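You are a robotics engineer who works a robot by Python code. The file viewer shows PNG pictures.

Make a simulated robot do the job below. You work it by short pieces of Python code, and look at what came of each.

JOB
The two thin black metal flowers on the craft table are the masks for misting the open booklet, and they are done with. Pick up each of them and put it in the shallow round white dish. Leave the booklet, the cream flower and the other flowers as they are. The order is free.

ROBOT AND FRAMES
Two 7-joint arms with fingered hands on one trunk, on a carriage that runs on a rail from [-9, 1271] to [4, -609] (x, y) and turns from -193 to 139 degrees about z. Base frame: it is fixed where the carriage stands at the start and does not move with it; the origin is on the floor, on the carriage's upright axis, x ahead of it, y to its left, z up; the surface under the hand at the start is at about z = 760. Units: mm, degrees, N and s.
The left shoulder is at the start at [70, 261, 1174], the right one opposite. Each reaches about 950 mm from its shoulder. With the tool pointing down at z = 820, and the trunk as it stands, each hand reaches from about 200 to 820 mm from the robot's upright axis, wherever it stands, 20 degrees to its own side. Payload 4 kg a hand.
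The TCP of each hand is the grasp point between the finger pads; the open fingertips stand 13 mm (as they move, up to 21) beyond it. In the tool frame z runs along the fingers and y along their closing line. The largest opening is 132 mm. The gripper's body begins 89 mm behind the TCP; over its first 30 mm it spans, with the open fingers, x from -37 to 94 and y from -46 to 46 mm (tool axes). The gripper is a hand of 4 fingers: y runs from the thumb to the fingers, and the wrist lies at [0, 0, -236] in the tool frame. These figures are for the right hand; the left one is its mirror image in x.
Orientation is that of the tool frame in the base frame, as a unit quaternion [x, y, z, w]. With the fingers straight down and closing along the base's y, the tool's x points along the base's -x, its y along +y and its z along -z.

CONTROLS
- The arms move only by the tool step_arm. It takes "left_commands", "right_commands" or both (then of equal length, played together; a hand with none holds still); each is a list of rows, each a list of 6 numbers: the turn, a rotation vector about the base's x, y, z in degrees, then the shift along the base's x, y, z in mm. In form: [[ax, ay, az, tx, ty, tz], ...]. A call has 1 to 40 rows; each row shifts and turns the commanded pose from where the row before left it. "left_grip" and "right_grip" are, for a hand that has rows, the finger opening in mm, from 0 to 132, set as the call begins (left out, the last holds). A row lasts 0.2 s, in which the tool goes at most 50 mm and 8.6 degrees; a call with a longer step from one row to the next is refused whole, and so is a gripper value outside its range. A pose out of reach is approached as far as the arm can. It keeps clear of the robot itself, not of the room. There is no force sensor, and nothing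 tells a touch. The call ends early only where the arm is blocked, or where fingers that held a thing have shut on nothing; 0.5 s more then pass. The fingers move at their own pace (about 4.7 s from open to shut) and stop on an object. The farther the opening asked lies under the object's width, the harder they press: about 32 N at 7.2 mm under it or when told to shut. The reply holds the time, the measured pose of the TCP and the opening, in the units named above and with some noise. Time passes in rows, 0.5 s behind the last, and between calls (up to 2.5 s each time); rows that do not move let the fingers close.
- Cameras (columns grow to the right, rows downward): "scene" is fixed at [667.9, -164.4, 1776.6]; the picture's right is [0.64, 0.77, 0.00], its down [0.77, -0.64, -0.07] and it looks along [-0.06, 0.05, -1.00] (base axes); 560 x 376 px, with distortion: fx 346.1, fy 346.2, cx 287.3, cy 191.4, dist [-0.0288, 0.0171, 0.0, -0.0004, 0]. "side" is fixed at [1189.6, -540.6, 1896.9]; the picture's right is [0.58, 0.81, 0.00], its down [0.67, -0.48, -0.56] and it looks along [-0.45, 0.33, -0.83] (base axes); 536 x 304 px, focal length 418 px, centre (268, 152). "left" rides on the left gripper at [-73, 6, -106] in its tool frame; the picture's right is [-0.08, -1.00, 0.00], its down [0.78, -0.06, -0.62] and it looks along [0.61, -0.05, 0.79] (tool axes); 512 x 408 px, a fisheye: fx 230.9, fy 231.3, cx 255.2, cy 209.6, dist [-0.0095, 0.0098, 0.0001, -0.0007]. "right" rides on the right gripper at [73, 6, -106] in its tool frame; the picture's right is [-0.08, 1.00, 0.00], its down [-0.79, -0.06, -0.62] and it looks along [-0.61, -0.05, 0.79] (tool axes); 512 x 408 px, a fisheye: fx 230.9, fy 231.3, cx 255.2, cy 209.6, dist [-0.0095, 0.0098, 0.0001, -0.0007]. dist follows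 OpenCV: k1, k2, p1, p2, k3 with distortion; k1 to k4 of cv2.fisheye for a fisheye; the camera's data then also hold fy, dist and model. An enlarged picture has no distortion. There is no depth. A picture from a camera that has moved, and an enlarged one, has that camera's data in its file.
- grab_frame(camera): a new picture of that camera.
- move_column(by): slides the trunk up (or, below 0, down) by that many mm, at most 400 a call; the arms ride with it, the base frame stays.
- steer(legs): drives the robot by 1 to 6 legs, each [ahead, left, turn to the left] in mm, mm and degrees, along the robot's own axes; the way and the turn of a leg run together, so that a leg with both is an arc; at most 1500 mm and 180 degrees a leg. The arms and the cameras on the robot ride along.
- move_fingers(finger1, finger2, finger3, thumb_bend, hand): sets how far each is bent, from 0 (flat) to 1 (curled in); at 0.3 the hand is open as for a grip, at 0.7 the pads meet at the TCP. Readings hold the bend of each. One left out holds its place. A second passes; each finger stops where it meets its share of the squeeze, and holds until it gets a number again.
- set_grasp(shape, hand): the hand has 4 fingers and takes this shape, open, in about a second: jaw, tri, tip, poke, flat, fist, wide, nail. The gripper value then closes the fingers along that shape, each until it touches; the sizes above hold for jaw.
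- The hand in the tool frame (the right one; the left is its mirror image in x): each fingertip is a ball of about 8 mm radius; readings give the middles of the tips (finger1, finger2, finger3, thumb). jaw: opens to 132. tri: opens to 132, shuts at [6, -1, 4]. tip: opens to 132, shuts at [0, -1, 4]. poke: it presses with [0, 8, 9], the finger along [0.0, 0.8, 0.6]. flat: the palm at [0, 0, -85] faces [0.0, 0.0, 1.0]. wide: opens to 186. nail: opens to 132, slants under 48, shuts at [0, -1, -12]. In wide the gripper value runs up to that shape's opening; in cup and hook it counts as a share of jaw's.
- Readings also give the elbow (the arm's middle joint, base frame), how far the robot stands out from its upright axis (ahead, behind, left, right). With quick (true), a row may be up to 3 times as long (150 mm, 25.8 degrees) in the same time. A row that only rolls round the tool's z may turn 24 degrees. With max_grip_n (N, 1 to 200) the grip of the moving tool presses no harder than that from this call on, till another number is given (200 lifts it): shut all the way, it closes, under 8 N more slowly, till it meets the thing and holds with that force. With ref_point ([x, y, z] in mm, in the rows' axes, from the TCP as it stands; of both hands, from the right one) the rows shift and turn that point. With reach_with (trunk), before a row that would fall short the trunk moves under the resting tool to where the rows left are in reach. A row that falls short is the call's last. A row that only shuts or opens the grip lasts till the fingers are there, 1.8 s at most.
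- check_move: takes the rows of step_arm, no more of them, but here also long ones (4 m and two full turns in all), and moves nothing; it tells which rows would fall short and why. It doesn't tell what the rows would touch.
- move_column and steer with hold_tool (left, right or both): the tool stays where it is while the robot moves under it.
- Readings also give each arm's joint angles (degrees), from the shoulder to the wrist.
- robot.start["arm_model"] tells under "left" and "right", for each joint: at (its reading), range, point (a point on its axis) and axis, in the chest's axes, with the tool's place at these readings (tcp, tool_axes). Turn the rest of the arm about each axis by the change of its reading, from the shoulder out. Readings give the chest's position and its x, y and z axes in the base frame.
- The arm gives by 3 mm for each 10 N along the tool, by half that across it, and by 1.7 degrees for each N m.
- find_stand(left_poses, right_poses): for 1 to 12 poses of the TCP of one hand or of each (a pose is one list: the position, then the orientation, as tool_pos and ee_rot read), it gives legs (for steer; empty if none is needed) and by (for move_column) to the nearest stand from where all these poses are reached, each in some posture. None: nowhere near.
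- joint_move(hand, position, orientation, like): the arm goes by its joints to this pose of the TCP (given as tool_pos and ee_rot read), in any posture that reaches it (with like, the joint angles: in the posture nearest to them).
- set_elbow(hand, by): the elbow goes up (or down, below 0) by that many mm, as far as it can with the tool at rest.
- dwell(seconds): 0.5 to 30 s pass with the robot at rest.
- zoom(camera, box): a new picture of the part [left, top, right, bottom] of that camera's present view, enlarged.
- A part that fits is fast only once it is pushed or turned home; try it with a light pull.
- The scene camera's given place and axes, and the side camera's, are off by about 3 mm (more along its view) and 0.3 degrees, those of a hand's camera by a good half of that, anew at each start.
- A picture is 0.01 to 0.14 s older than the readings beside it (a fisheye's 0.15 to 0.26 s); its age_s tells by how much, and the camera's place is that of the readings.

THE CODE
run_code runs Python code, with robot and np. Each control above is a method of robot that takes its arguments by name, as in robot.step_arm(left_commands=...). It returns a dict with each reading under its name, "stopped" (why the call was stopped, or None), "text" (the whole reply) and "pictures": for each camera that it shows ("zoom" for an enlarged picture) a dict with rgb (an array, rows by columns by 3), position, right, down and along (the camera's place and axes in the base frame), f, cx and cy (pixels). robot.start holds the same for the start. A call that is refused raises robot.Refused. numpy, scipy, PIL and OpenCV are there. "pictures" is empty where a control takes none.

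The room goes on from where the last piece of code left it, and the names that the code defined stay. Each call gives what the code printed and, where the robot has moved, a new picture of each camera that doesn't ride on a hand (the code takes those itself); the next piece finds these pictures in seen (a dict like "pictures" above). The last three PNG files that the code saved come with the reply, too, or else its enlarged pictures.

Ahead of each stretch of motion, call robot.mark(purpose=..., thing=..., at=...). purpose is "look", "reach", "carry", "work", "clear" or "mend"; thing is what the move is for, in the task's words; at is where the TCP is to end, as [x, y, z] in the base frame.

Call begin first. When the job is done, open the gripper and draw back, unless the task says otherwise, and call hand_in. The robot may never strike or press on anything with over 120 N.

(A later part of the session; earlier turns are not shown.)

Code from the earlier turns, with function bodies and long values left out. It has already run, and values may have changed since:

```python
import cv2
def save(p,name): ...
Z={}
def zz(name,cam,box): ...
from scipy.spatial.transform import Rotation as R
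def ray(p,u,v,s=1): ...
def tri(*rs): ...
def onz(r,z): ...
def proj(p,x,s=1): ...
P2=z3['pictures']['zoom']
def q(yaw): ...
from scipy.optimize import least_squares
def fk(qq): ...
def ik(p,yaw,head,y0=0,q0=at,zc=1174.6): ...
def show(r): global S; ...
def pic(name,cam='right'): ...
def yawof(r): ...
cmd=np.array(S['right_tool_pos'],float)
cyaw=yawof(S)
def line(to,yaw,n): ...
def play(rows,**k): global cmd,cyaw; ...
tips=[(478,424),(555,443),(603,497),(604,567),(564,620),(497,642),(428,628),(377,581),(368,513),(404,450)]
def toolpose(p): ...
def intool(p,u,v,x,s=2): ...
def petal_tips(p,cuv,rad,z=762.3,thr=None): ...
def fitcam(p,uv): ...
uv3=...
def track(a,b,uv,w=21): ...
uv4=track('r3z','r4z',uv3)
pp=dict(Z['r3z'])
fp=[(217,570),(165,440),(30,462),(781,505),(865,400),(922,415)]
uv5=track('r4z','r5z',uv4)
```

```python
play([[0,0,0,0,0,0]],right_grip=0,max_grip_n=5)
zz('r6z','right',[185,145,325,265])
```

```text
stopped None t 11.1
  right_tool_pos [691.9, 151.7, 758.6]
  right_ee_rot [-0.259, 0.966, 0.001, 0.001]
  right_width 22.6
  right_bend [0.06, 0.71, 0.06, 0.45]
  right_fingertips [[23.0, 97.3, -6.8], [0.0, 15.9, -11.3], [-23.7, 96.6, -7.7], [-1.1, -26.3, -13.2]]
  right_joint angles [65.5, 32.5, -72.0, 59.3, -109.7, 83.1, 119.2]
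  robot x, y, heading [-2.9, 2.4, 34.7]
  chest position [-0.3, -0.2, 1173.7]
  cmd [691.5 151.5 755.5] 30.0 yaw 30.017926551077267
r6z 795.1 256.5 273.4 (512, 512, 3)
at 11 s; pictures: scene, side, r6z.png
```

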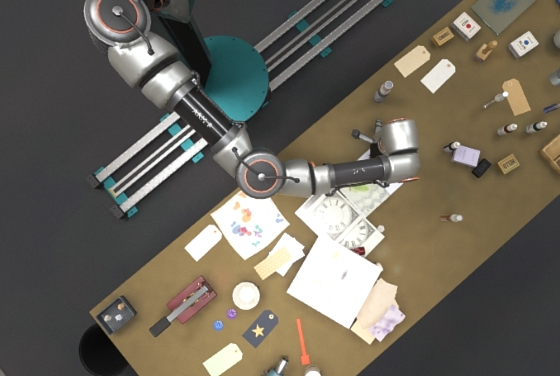

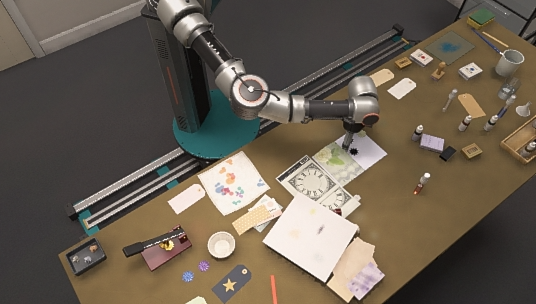

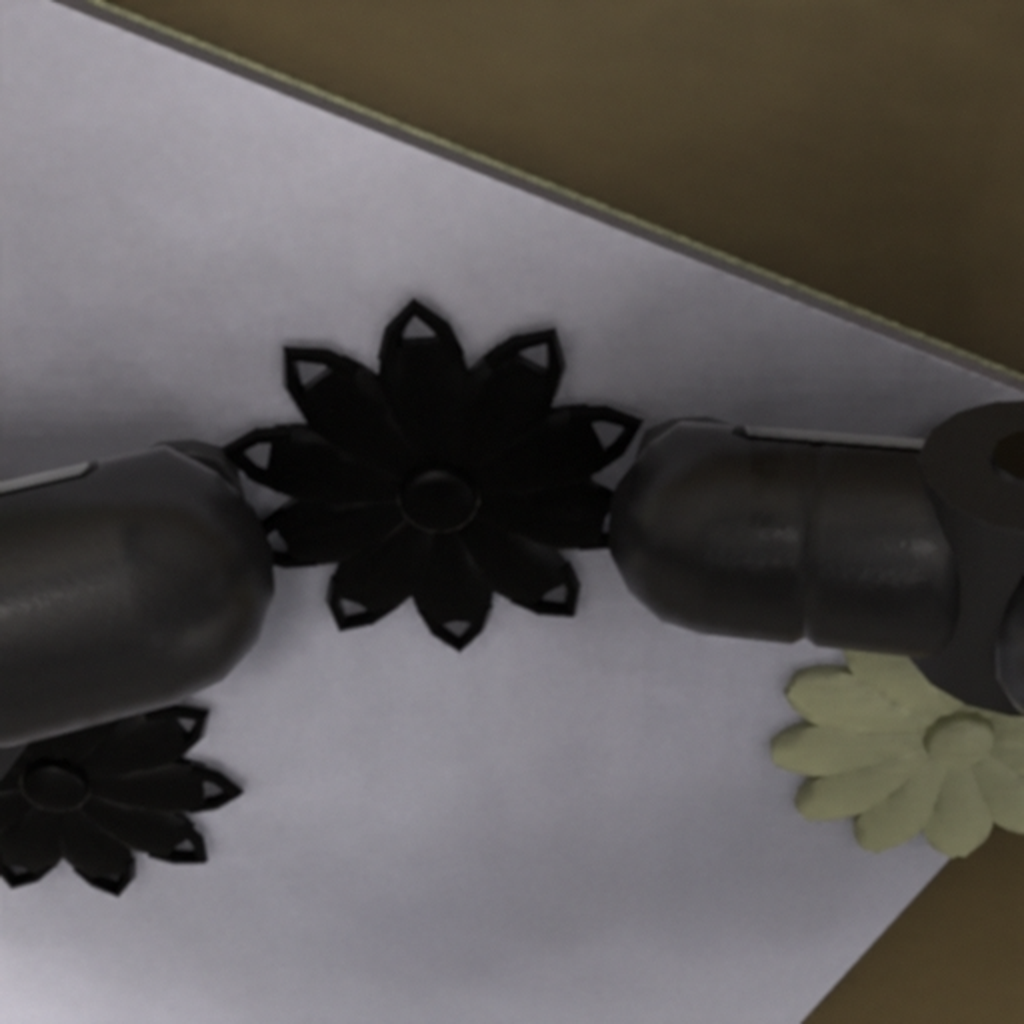

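```python
robot.mark(purpose='carry',thing='first black metal flower',at=[760,-394,778])
play([[0,0,0,0,0,8]]*4)
zz('r7z','right',[185,145,325,265]); pic('r7')
```

```text
stopped None t 12.2
  right_tool_pos [692.0, 153.2, 786.0]
  right_ee_rot [-0.26, 0.966, 0.0, -0.001]
  right_width 21.8
  right_bend [0.11, 0.71, 0.11, 0.46]
  right_fingertips [[23.1, 92.5, -3.6], [0.0, 15.9, -11.3], [-23.5, 91.6, -4.7], [-1.1, -26.3, -13.2]]
  right_joint angles [67.6, 33.3, -71.7, 61.2, -109.0, 85.9, 120.1]
  robot x, y, heading [-2.9, 2.4, 34.7]
  chest position [0.1, 0.9, 1172.3]
  cmd [691.5 151.5 787.5] 30.0 yaw 30.128439149910093
r7z 795.1 256.5 273.4 (512, 512, 3)
at 12 s; pictures: scene, side, r7z.png, r7.png
```

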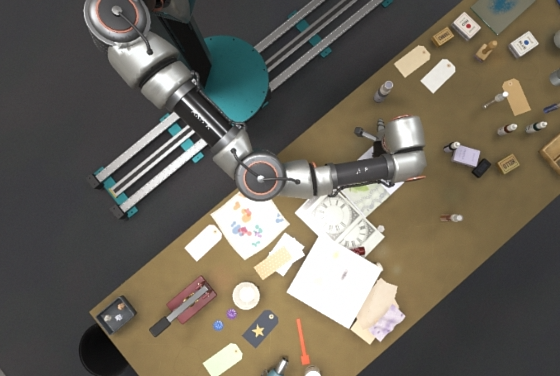

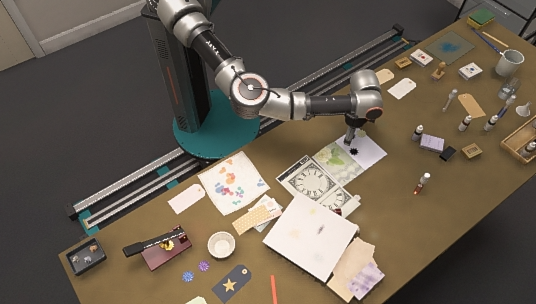

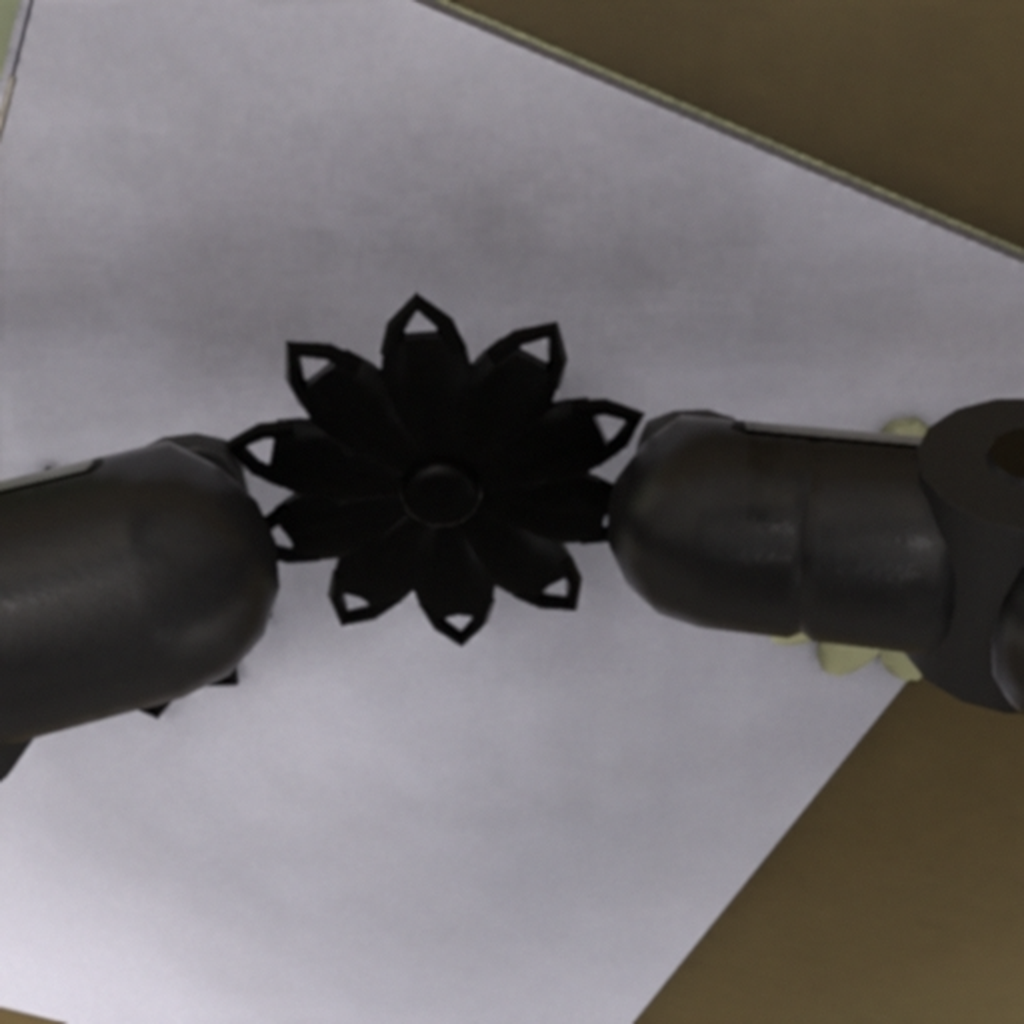

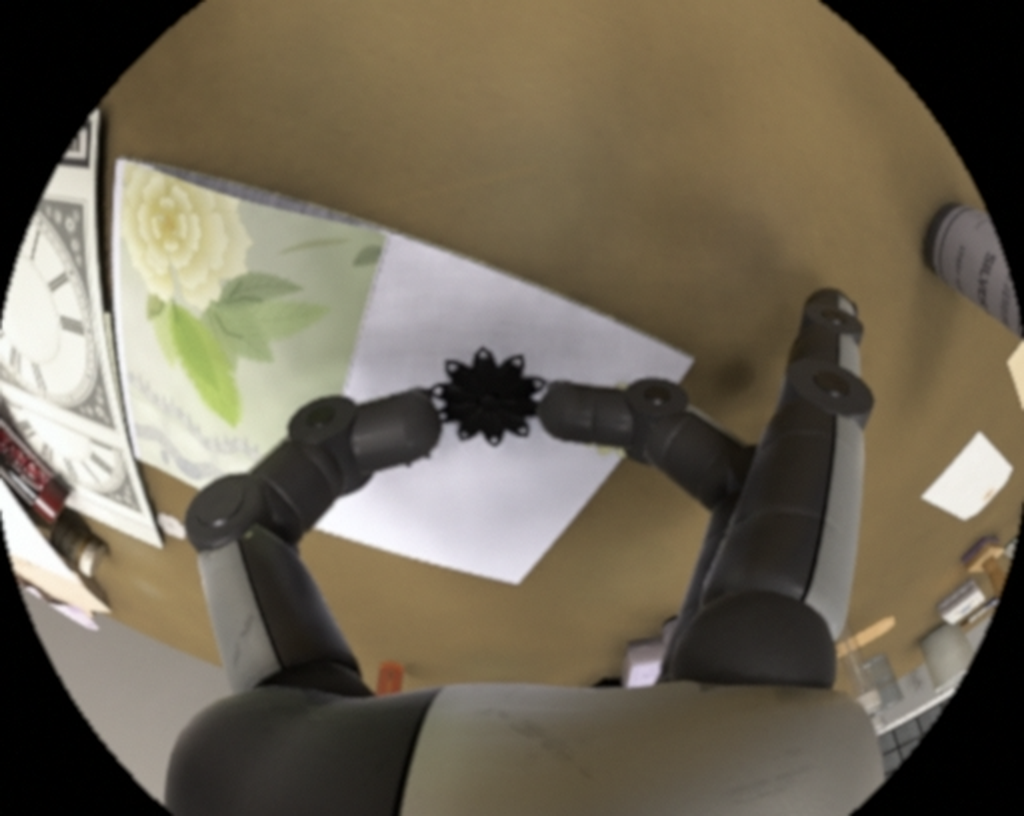

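```python
for a,b in [((343,371),(378,507)),((482,171),(515,258)),((731,308),(777,410)),((598,537),(640,659))]:
    print(tri(ray(Z['m1'],*a,2),ray(Z['m2'],*b,2)))
print('stack',tri(ray(Z['m1'],347,218,2),ray(Z['m2'],367,313,2)),tri(ray(Z['m1'],219,297,2),ray(Z['m2'],241,405,2)),'cloth',tri(ray(Z['m1'],189,266,2),ray(Z['m2'],205,373,2)))
zz('p1','scene',[140,255,270,345]); zz('p2','side',[112,205,252,285])
```

```text
(array([ 825.83, -298.99,  808.21]), [0.1, 0.1])
(array([ 757.97, -124.39,  801.97]), [1.9, 1.9])
(array([945.92, -54.77, 811.17]), [0.8, 0.8])
(array([1012.4 , -229.73,  805.66]), [0.6, 0.6])
stack (array([ 724.28, -224.21,  786.95]), [0.0, 0.0]) (array([ 717.67, -331.85,  775.99]), [0.0, 0.0]) cloth (array([ 685.04, -336.72,  777.28]), [0.2, 0.2])
p1 1424.9 621.2 -262.2 (375, 560, 3)
p2 1586.9 594.8 -201.4 (304, 536, 3)
at 12 s; pictures: p1.png, p2.png
```

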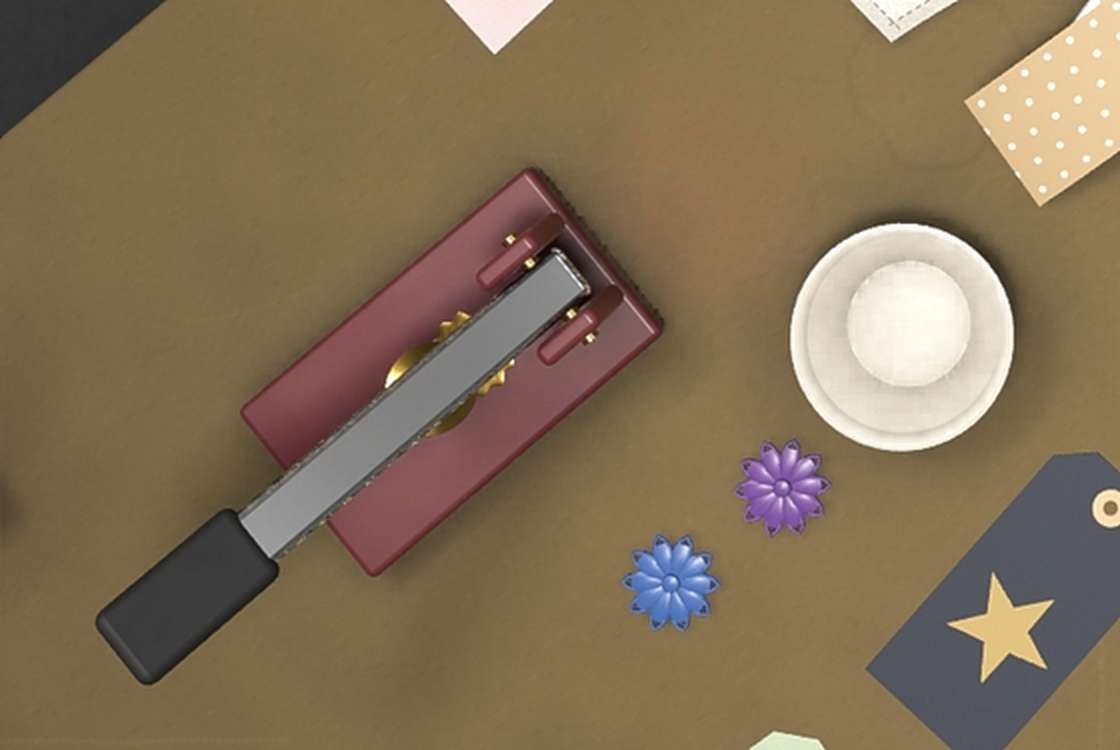

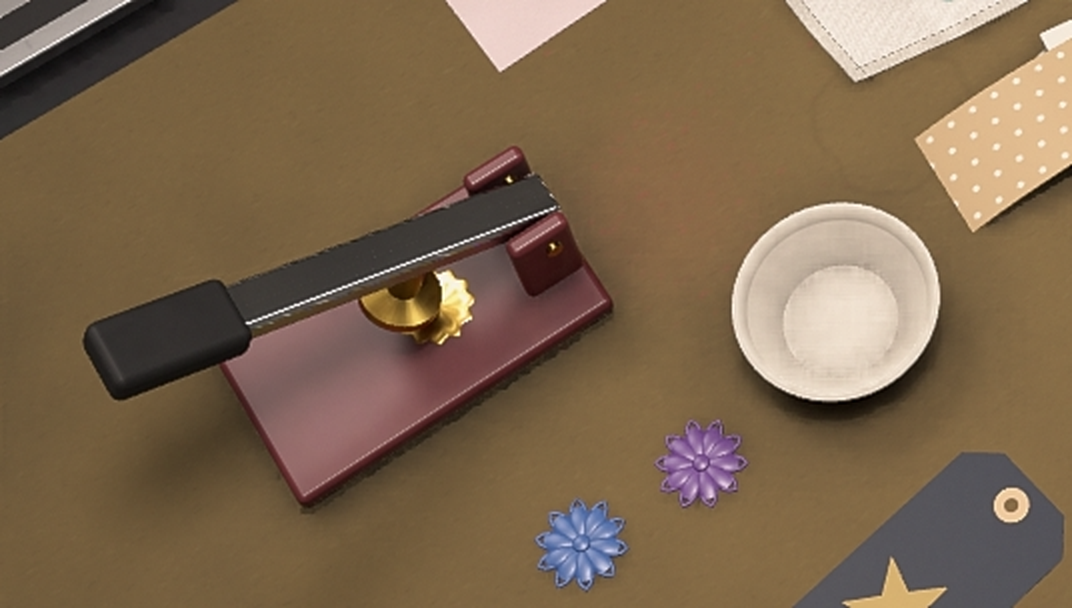

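```python
print('press',tri(ray(Z['p1'],590,290,2),ray(Z['p2'],556,205,2)),tri(ray(Z['p1'],147,678,2),ray(Z['p2'],118,385,2)))
def arc(to,yaw,ztop,n,lead=0.06):
    p0=cmd.copy();p3=np.array(to,float);h=(8*ztop-p0[2]-p3[2])/6
    p1=p0+(p3-p0)*lead;p1[2]=h;p2=p3-(p3-p0)*lead;p2[2]=h
    u=np.linspace(0,1,400)[:,None];C=(1-u)**3*p0+3*u*(1-u)**2*p1+3*u*u*(1-u)*p2+u**3*p3
    L=np.r_[0,np.cumsum(np.linalg.norm(np.diff(C,axis=0),axis=1))];s=np.linspace(0,1,n+1);s=0.85*s*s*(3-2*s)+0.15*s
    P=np.array([np.interp(s*L[-1],L,C[:,i]) for i in range(3)]).T
    return [[0,0,float((yaw-cyaw)*d)]+[float(x) for x in v] for d,v in zip(np.diff(s),np.diff(P,axis=0))],P
rows,P=arc([758,-389.5,802],30,855,21);print(P.round(0))
c=robot.check_move(right_commands=rows);print(c['text'])
if 'every row is in reach' in c['text']:
    play(rows); zz('r8z','right',[165,105,345,265]); pic('r8'); zz('s8','side',[180,205,260,275])
```

```text
press (array([ 682.88, -458.71,  818.92]), [1.1, 1.1]) (array([ 686.43, -612.47,  888.19]), [0.2, 0.2])
[[ 692.  152.  788.]
 [ 692.  148.  794.]
 [ 693.  139.  804.]
 [ 695.  124.  814.]
 [ 697.  103.  824.]
 [ 701.   77.  832.]
 [ 704.   47.  839.]
 [ 708.   14.  845.]
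 [ 713.  -22.  849.]
 [ 717.  -59.  853.]
 [ 722.  -97.  854.]
 [ 727. -136.  855.]
 [ 732. -174.  855.]
 [ 736. -212.  853.]
 [ 741. -247.  850.]
 [ 745. -281.  845.]
 [ 748. -311.  840.]
 [ 752. -337.  833.]
 [ 754. -359.  826.]
 [ 756. -376.  817.]
 [ 758. -386.  808.]
 [ 758. -390.  802.]]
every row is in reach
right fingertips at the last pose, as now bent (base frame): [[692.0, -321.0, 806.0], [750.0, -375.0, 813.0], [732.0, -298.0, 806.0], [771.0, -412.0, 815.0]]
stopped None t 16.8
  right_tool_pos [760.1, -391.2, 801.4]
  right_ee_rot [-0.26, 0.966, -0.001, -0.002]
  right_width 21.0
  right_bend [0.12, 0.71, 0.12, 0.46]
  right_fingertips [[22.6, 90.9, -3.5], [0.0, 15.9, -11.3], [-22.3, 91.0, -3.4], [-0.1, -26.3, -11.6]]
  right_joint angles [47.1, 86.8, -69.2, 60.2, -80.6, 69.9, 65.7]
  robot x, y, heading [-2.9, 2.4, 34.7]
  chest position [0.2, 0.9, 1172.3]
  cmd [ 758.  -389.5  802. ] 30.0 yaw 30.12857974589953
r8z 574.9 256.5 330.0 (512, 512, 3)
s8 1813.6 476.5 -230.2 (304, 536, 3)
at 17 s; pictures: scene, side, r8z.png, r8.png, s8.png
```

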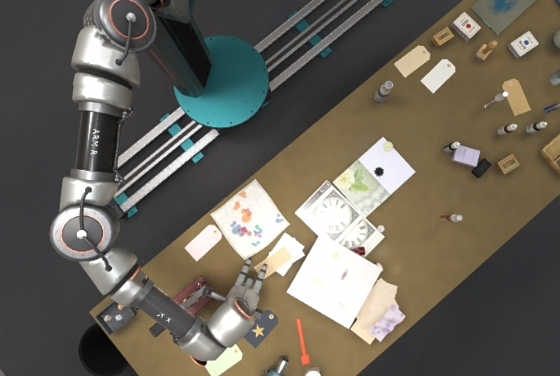

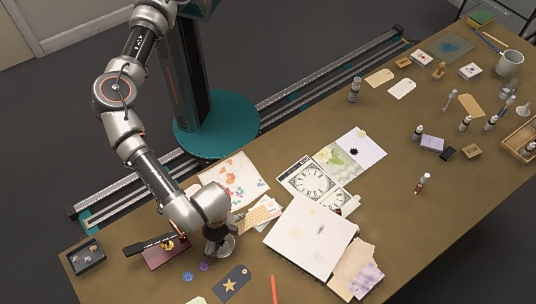

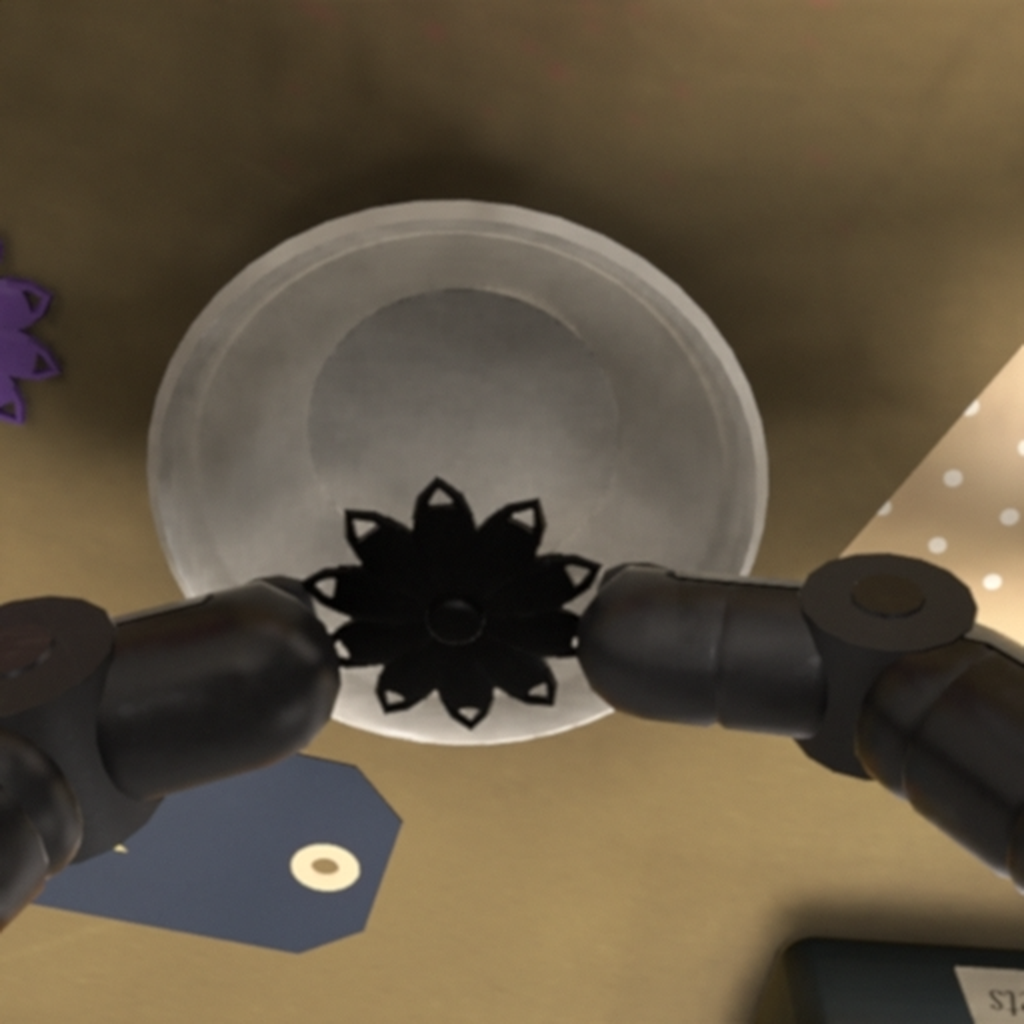

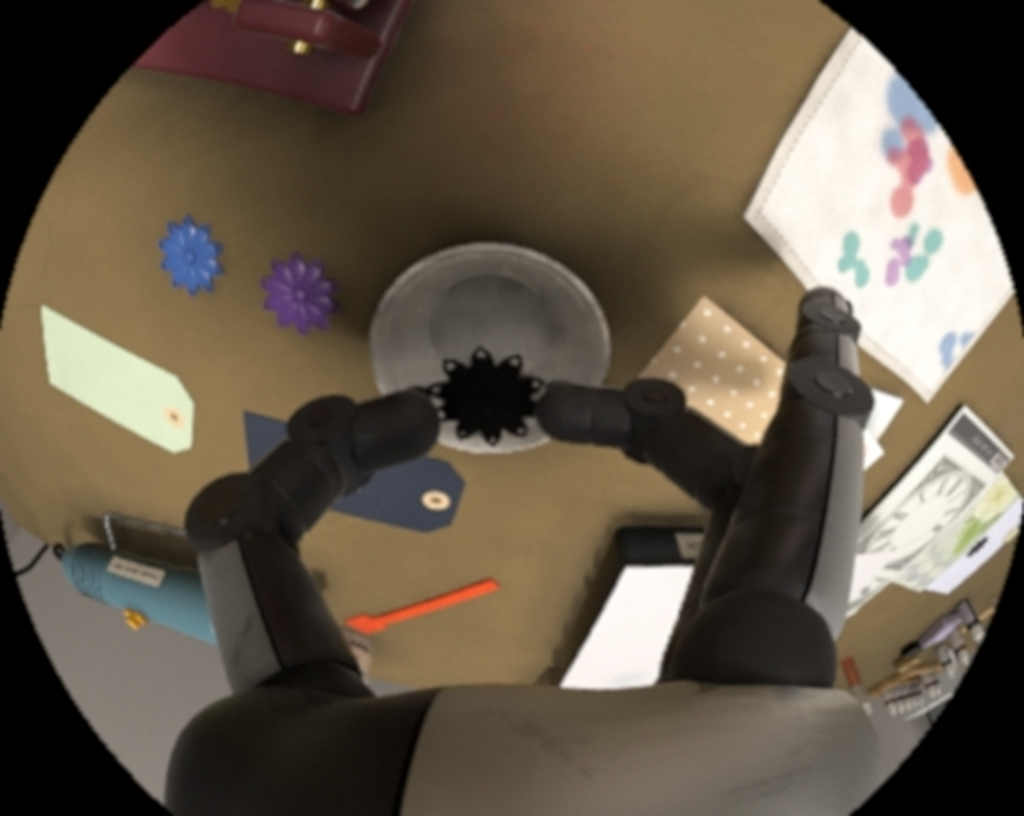

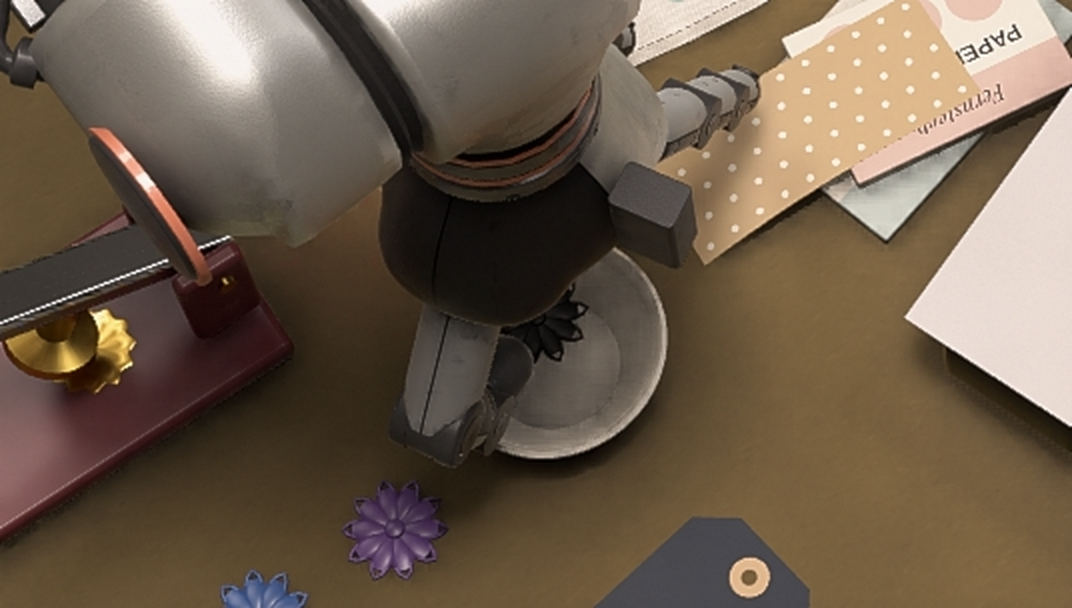

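```python
for z in [782,786]:
    print(np.linalg.norm(onz(ray(Z['p1'],790,337,2),z)-onz(ray(Z['p1'],1014,337,2),z))/2, np.linalg.norm(onz(ray(Z['p1'],847,324,2),z-20)-onz(ray(Z['p1'],971,324,2),z-20))/2)
def circ(p,uv,r,z0=785):
    def f(x): return [np.linalg.norm(onz(ray(p,u,v,2),x[2])[:2]-x[:2])-r for u,v in uv]
    x0=np.mean([onz(ray(p,u,v,2),z0) for u,v in uv],0);s=least_squares(f,x0);return s.x,np.abs(s.fun).max()
p=Z['r8z'];print(p['position'])
print('rim',circ(p,[(147,470),(768,470),(455,200),(470,745),(185,596),(751,573),(335,722),(612,713),(240,275),(680,285)],38.6))
print('floor',circ(p,[(307,420),(620,425),(462,288),(350,332),(580,335)],21.9,765))
print('flower',circ(p,[(437,476),(540,498),(602,565),(554,705),(471,730),(384,713),(302,584),(344,510)],16.9,800))
print('tag hole',tri(ray(p,325,866,2),ray(Z['rd'],717,869,2)),tri(ray(p,325,866,2),ray(P2,403,263.5)))
print('finger joint',intool(p,888,597,10),intool(p,888,553,10),intool(p,810,585,6),intool(p,672,572,5),'thumb',intool(p,50,597,12),intool(p,113,620,8),intool(p,210,593,6))
```

```text
38.3472186369459 21.66182608987476
38.192996965371634 21.576425632197385
[ 691.4 -421.7  907.9]
rim (array([ 761.74, -395.22,  782.83]), np.float64(0.3152572930297737))
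floor (array([ 761.97, -395.15,  761.95]), np.float64(0.1722798045416738))
flower (array([ 759.82, -395.54,  806.07]), np.float64(0.13589220363159527))
tag hole (array([ 854.98, -382.72,  761.97]), [1.2, 1.2]) (array([ 858.77, -382.55,  757.77]), [1.2, 1.2])
finger joint [ 10.    35.51 -18.76] [ 10.    37.34 -11.48] [  6.    30.39 -10.32] [ 5.   17.18 -4.91] thumb [ 12.   -44.88 -12.61] [  8.   -40.04 -11.49] [  6.   -31.98  -4.68]
at 17 s; pictures: none, as the robot has not moved
```

```python
play(line(cmd+[2.2,-0.3,-23.5],30,5))
zz('r9z','right',[165,105,345,265])
robot.mark(purpose='clear',thing='first black metal flower',at=[float(x) for x in cmd])
play([[0,0,0,0,0,0]],right_grip=32)
zz('r10z','right',[165,105,345,265]); zz('s10','side',[180,205,260,275])
```

```text
stopped None t 18.2
  right_tool_pos [761.0, -390.3, 778.9]
  right_ee_rot [-0.26, 0.966, -0.001, -0.001]
  right_width 20.8
  right_bend [0.12, 0.71, 0.12, 0.47]
  right_fingertips [[22.6, 90.9, -3.5], [0.0, 15.9, -11.3], [-22.3, 91.0, -3.4], [-0.1, -26.3, -11.6]]
  right_joint angles [45.4, 84.8, -70.0, 57.8, -79.7, 67.4, 64.7]
  robot x, y, heading [-2.9, 2.4, 34.7]
  chest position [-0.4, 1.2, 1172.4]
  cmd [ 760.2 -389.8  778.5] 30.0 yaw 30.128566922747595
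r9z 574.9 256.5 330.0 (512, 512, 3)
stopped None t 19.7
  right_tool_pos [762.3, -389.9, 779.1]
  right_ee_rot [-0.259, 0.966, -0.001, 0.001]
  right_width 41.0
  right_bend [0.05, 0.66, 0.05, 0.42]
  right_fingertips [[22.2, 97.4, -8.1], [0.0, 22.9, -11.0], [-23.2, 98.1, -8.2], [-0.3, -33.1, -13.3]]
  right_joint angles [45.4, 84.9, -70.0, 58.0, -79.8, 67.5, 64.8]
  robot x, y, heading [-2.9, 2.4, 34.7]
  chest position [-0.3, 0.7, 1173.4]
  cmd [ 760.2 -389.8  778.5] 30.0 yaw 30.01772815535901
r10z 574.9 256.5 330.0 (512, 512, 3)
s10 1813.6 476.5 -230.2 (304, 536, 3)
at 20 s; pictures: scene, side, r9z.png, r10z.png, s10.png
```

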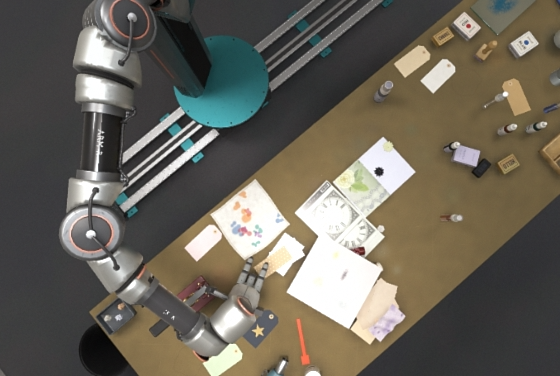

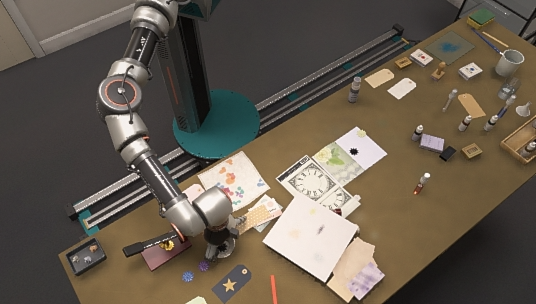

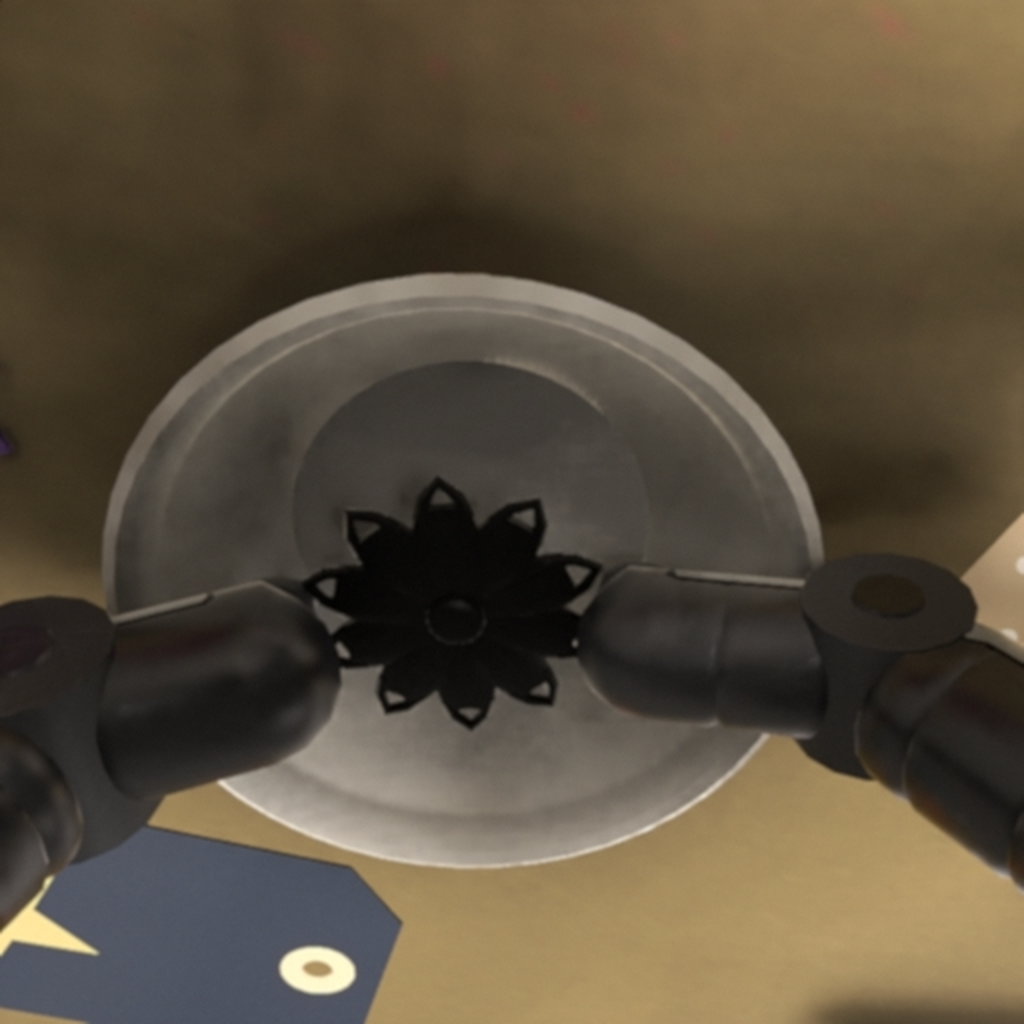

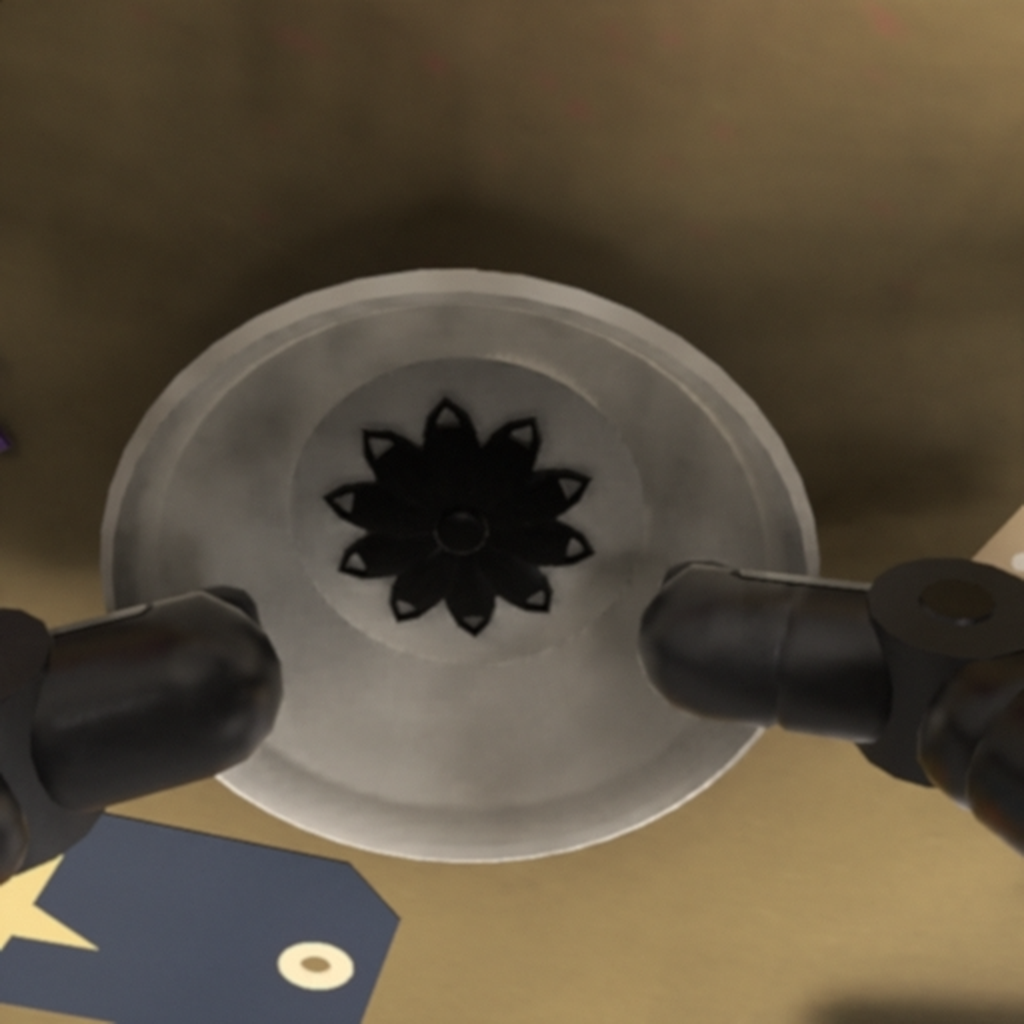

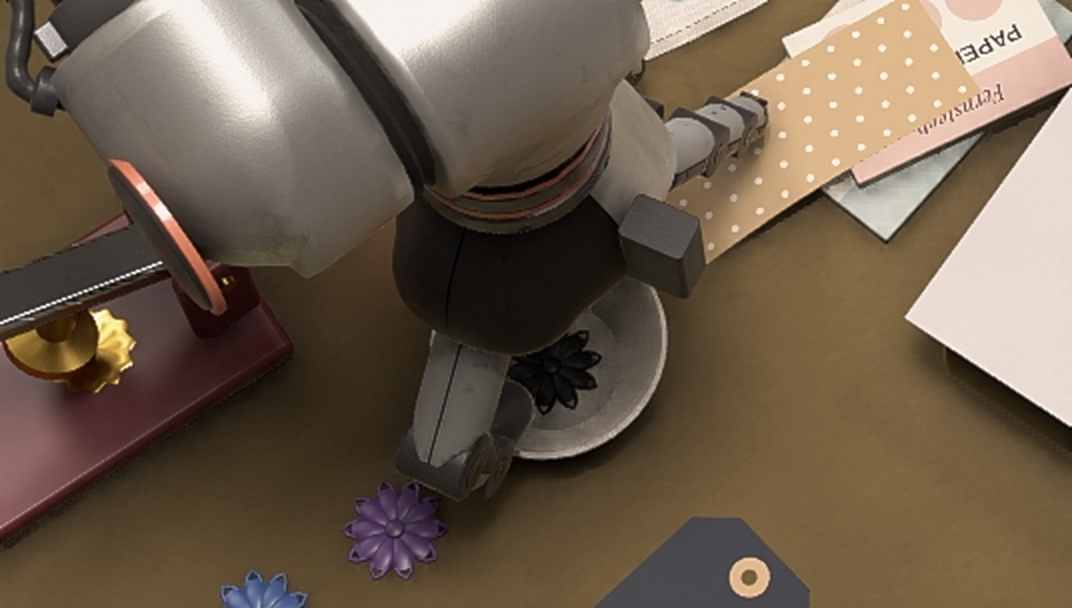

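```python
zz('a2','scene',[352,137,406,183]); print(track('a','a2',[(561,565),(709,155),(219,364)],61))
robot.mark(purpose='reach',thing='second black metal flower',at=[738.4,129,756])
rows,P=arc([738.3,129,782],72,850,20,lead=0.0);print(P.round(0))
c=robot.check_move(right_commands=rows);print(c['text'])
if 'every row is in reach' in c['text']:
    play(rows,right_grip=40); zz('r11z','right',[175,120,335,265]); zz('s11','side',[320,115,400,185])
```

```text
a2 2808.9 -466.6 443.3 (375, 560, 3)
[[561.4  564.71]
 [709.3  154.94]
 [334.22 261.13]]
[[ 760. -390.  778.]
 [ 760. -389.  786.]
 [ 760. -381.  798.]
 [ 759. -366.  811.]
 [ 758. -343.  821.]
 [ 757. -316.  830.]
 [ 756. -283.  837.]
 [ 754. -248.  843.]
 [ 753. -210.  847.]
 [ 751. -171.  849.]
 [ 749. -131.  850.]
 [ 748.  -91.  849.]
 [ 746.  -52.  847.]
 [ 744.  -14.  844.]
 [ 743.   21.  839.]
 [ 741.   54.  832.]
 [ 740.   82.  824.]
 [ 739.  104.  813.]
 [ 739.  120.  801.]
 [ 738.  128.  790.]
 [ 738.  129.  782.]]
every row is in reach
right fingertips at the last pose, as now bent (base frame): [[638.0, 138.0, 790.0], [716.0, 137.0, 793.0], [652.0, 182.0, 790.0], [770.0, 119.0, 795.0]]
stopped None t 24.2
  right_tool_pos [738.0, 129.6, 782.4]
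  right_ee_rot [-0.587, 0.809, -0.002, -0.002]
  right_width 39.2
  right_bend [0.02, 0.62, 0.02, 0.42]
  right_fingertips [[23.0, 101.6, -12.4], [-0.5, 28.0, -10.8], [-22.9, 102.6, -12.0], [0.3, -30.1, -12.4]]
  right_joint angles [68.5, 33.3, -71.3, 52.5, -108.3, 84.5, 69.8]
  robot x, y, heading [-2.9, 2.4, 34.7]
  chest position [0.8, 0.2, 1174.3]
  cmd [738.3 129.  782. ] 72.0 yaw 71.92845491181333
r11z 669.6 256.4 313.6 (512, 512, 3)
s11 1813.6 -131.5 160.7 (304, 536, 3)
at 24 s; pictures: scene, side, a2.png, r11z.png, s11.png
```

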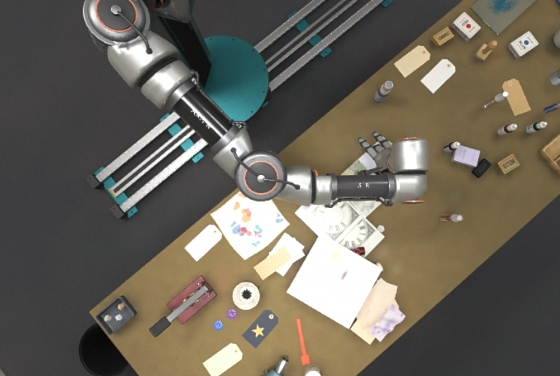

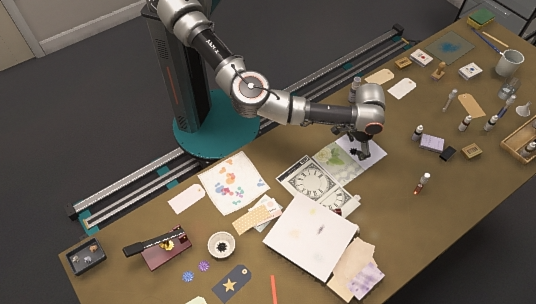

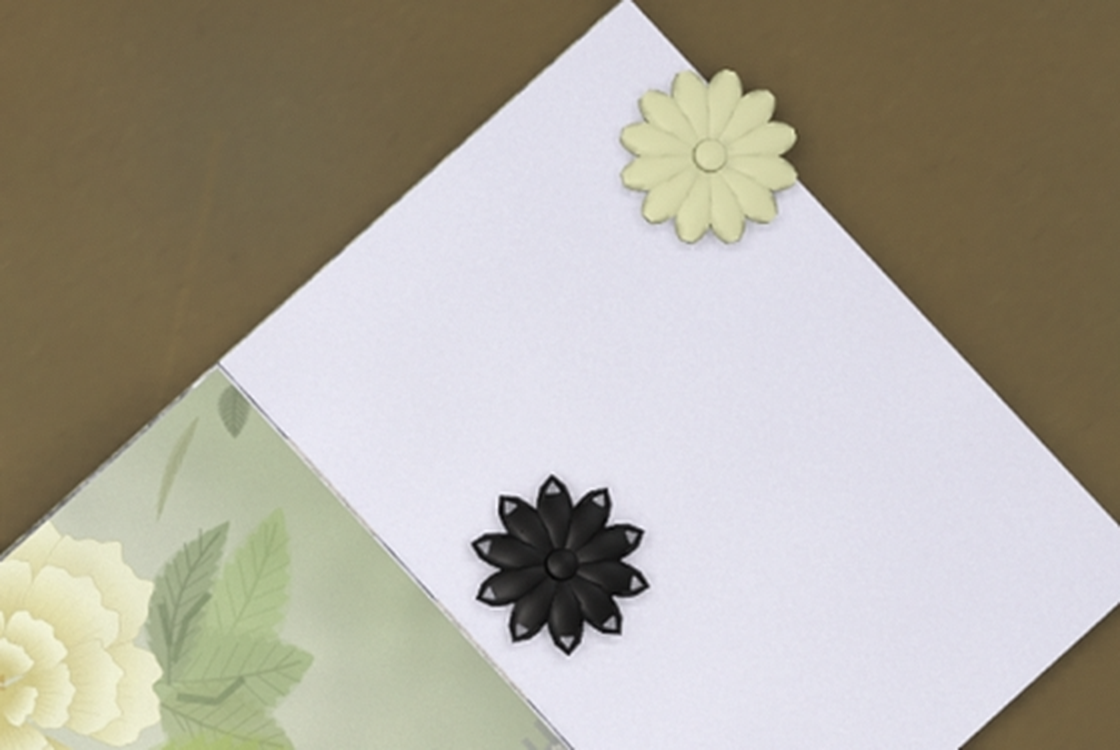

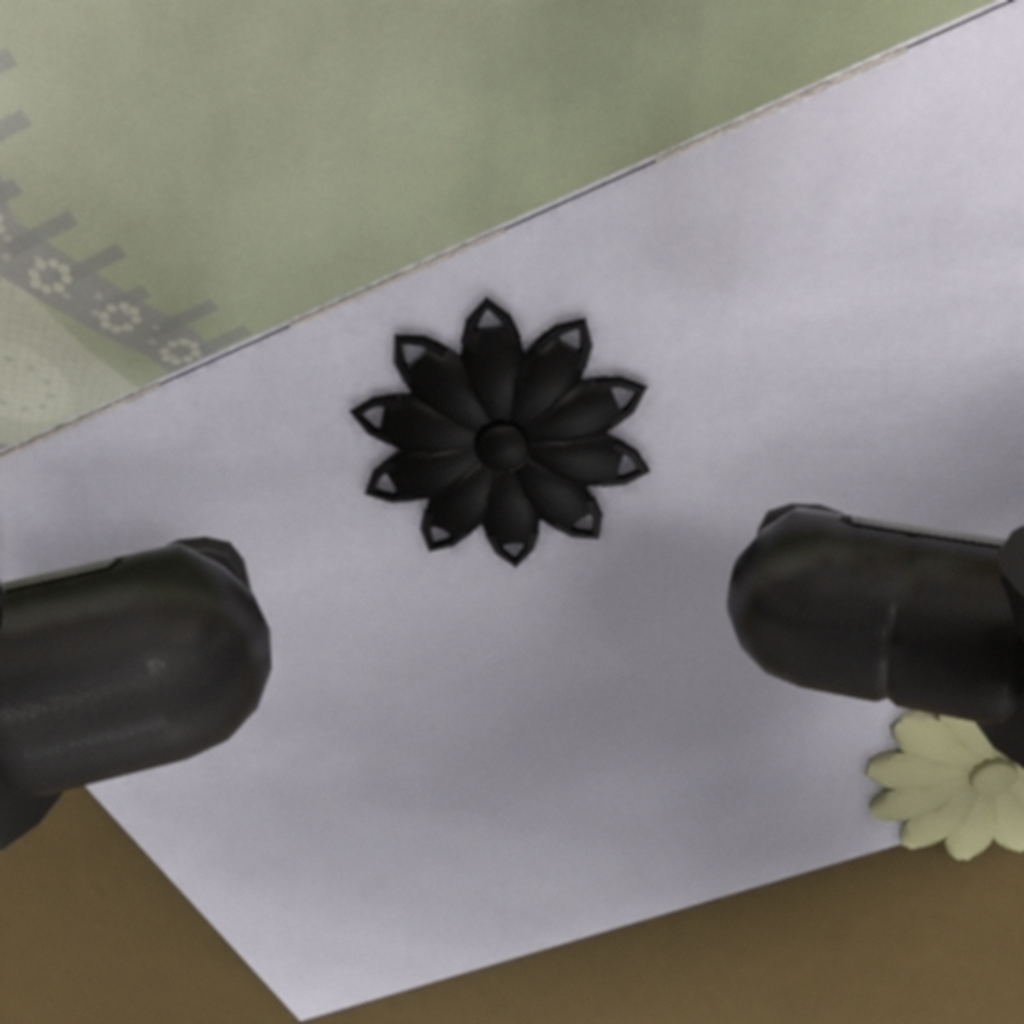

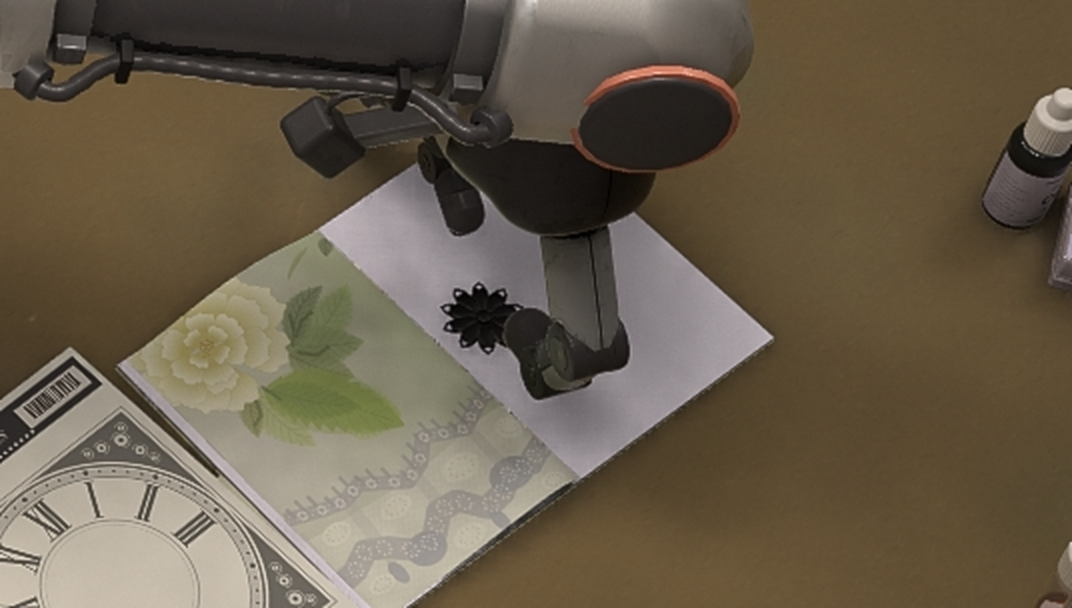

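```python
def rel(p,uv,r):
    c,e=circ(p,uv,r,762);t,Rm=toolpose(p);d=c-p['position']
    y=np.degrees(np.arctan2(Rm[1,1],Rm[0,1]))-90
    return R.from_euler('z',-y,degrees=True).apply(d),Rm.T@(c-t),e
uv11=[(487,297),(585,319),(648,385),(650,470),(599,538),(516,567),(429,550),(365,492),(350,411),(395,334)]
print(rel(Z['r11z'],uv11,16.71));print(rel(Z['r2z'],tips,16.93));print(rel(Z['r3z'],uv3[:10],16.93));print(rel(Z['r4z'],uv4[:10],16.93));print(rel(Z['r5z'],uv5[:10],16.93))
print(fitcam(Z['r11z'],uv11+[(993,775)]))
```

```text
(array([  72.72,   -7.17, -127.53]), array([-0.12, -1.13, 21.31]), np.float64(0.11620294317854274))
(array([  73.23,   -9.13, -140.47]), array([ 0.42, -3.55, 34.78]), np.float64(0.172749520577689))
(array([  72.47,   -5.66, -103.51]), array([ 0.87, -0.13, -2.28]), np.float64(0.12131772138057428))
(array([  72.76,   -5.56, -101.02]), array([ 1.06, -0.08, -4.43]), np.float64(0.1317383376854906))
(array([  72.65,   -5.98, -100.29]), array([ 0.92, -0.83, -5.35]), np.float64(0.11919300552827039))
(array([710.34,  63.44, 890.38]), array([2.14, 0.14, 0.98]), np.float64(2.5030999898755653))
at 24 s; pictures: none, as the robot has not moved
```

```python
play([[0,0,0,0,0,d] for d in (-6,-9,-7,-3.5,-1.7)])
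zz('r12z','right',[185,145,325,265])
```

```text
stopped None t 25.6
  right_tool_pos [737.8, 130.3, 758.8]
  right_ee_rot [-0.587, 0.809, -0.001, 0.0]
  right_width 41.6
  right_bend [0.02, 0.62, 0.02, 0.43]
  right_fingertips [[23.0, 101.6, -12.4], [0.3, 27.9, -12.0], [-22.9, 102.6, -12.0], [0.3, -30.1, -12.4]]
  right_joint angles [66.7, 32.2, -71.4, 50.0, -108.7, 81.7, 68.5]
  robot x, y, heading [-2.9, 2.5, 34.7]
  chest position [-0.5, 1.4, 1174.7]
  cmd [738.3 129.  754.8] 72.0 yaw 71.9283671105548
r12z 795.1 256.5 273.4 (512, 512, 3)
at 26 s; pictures: scene, side, r12z.png
```

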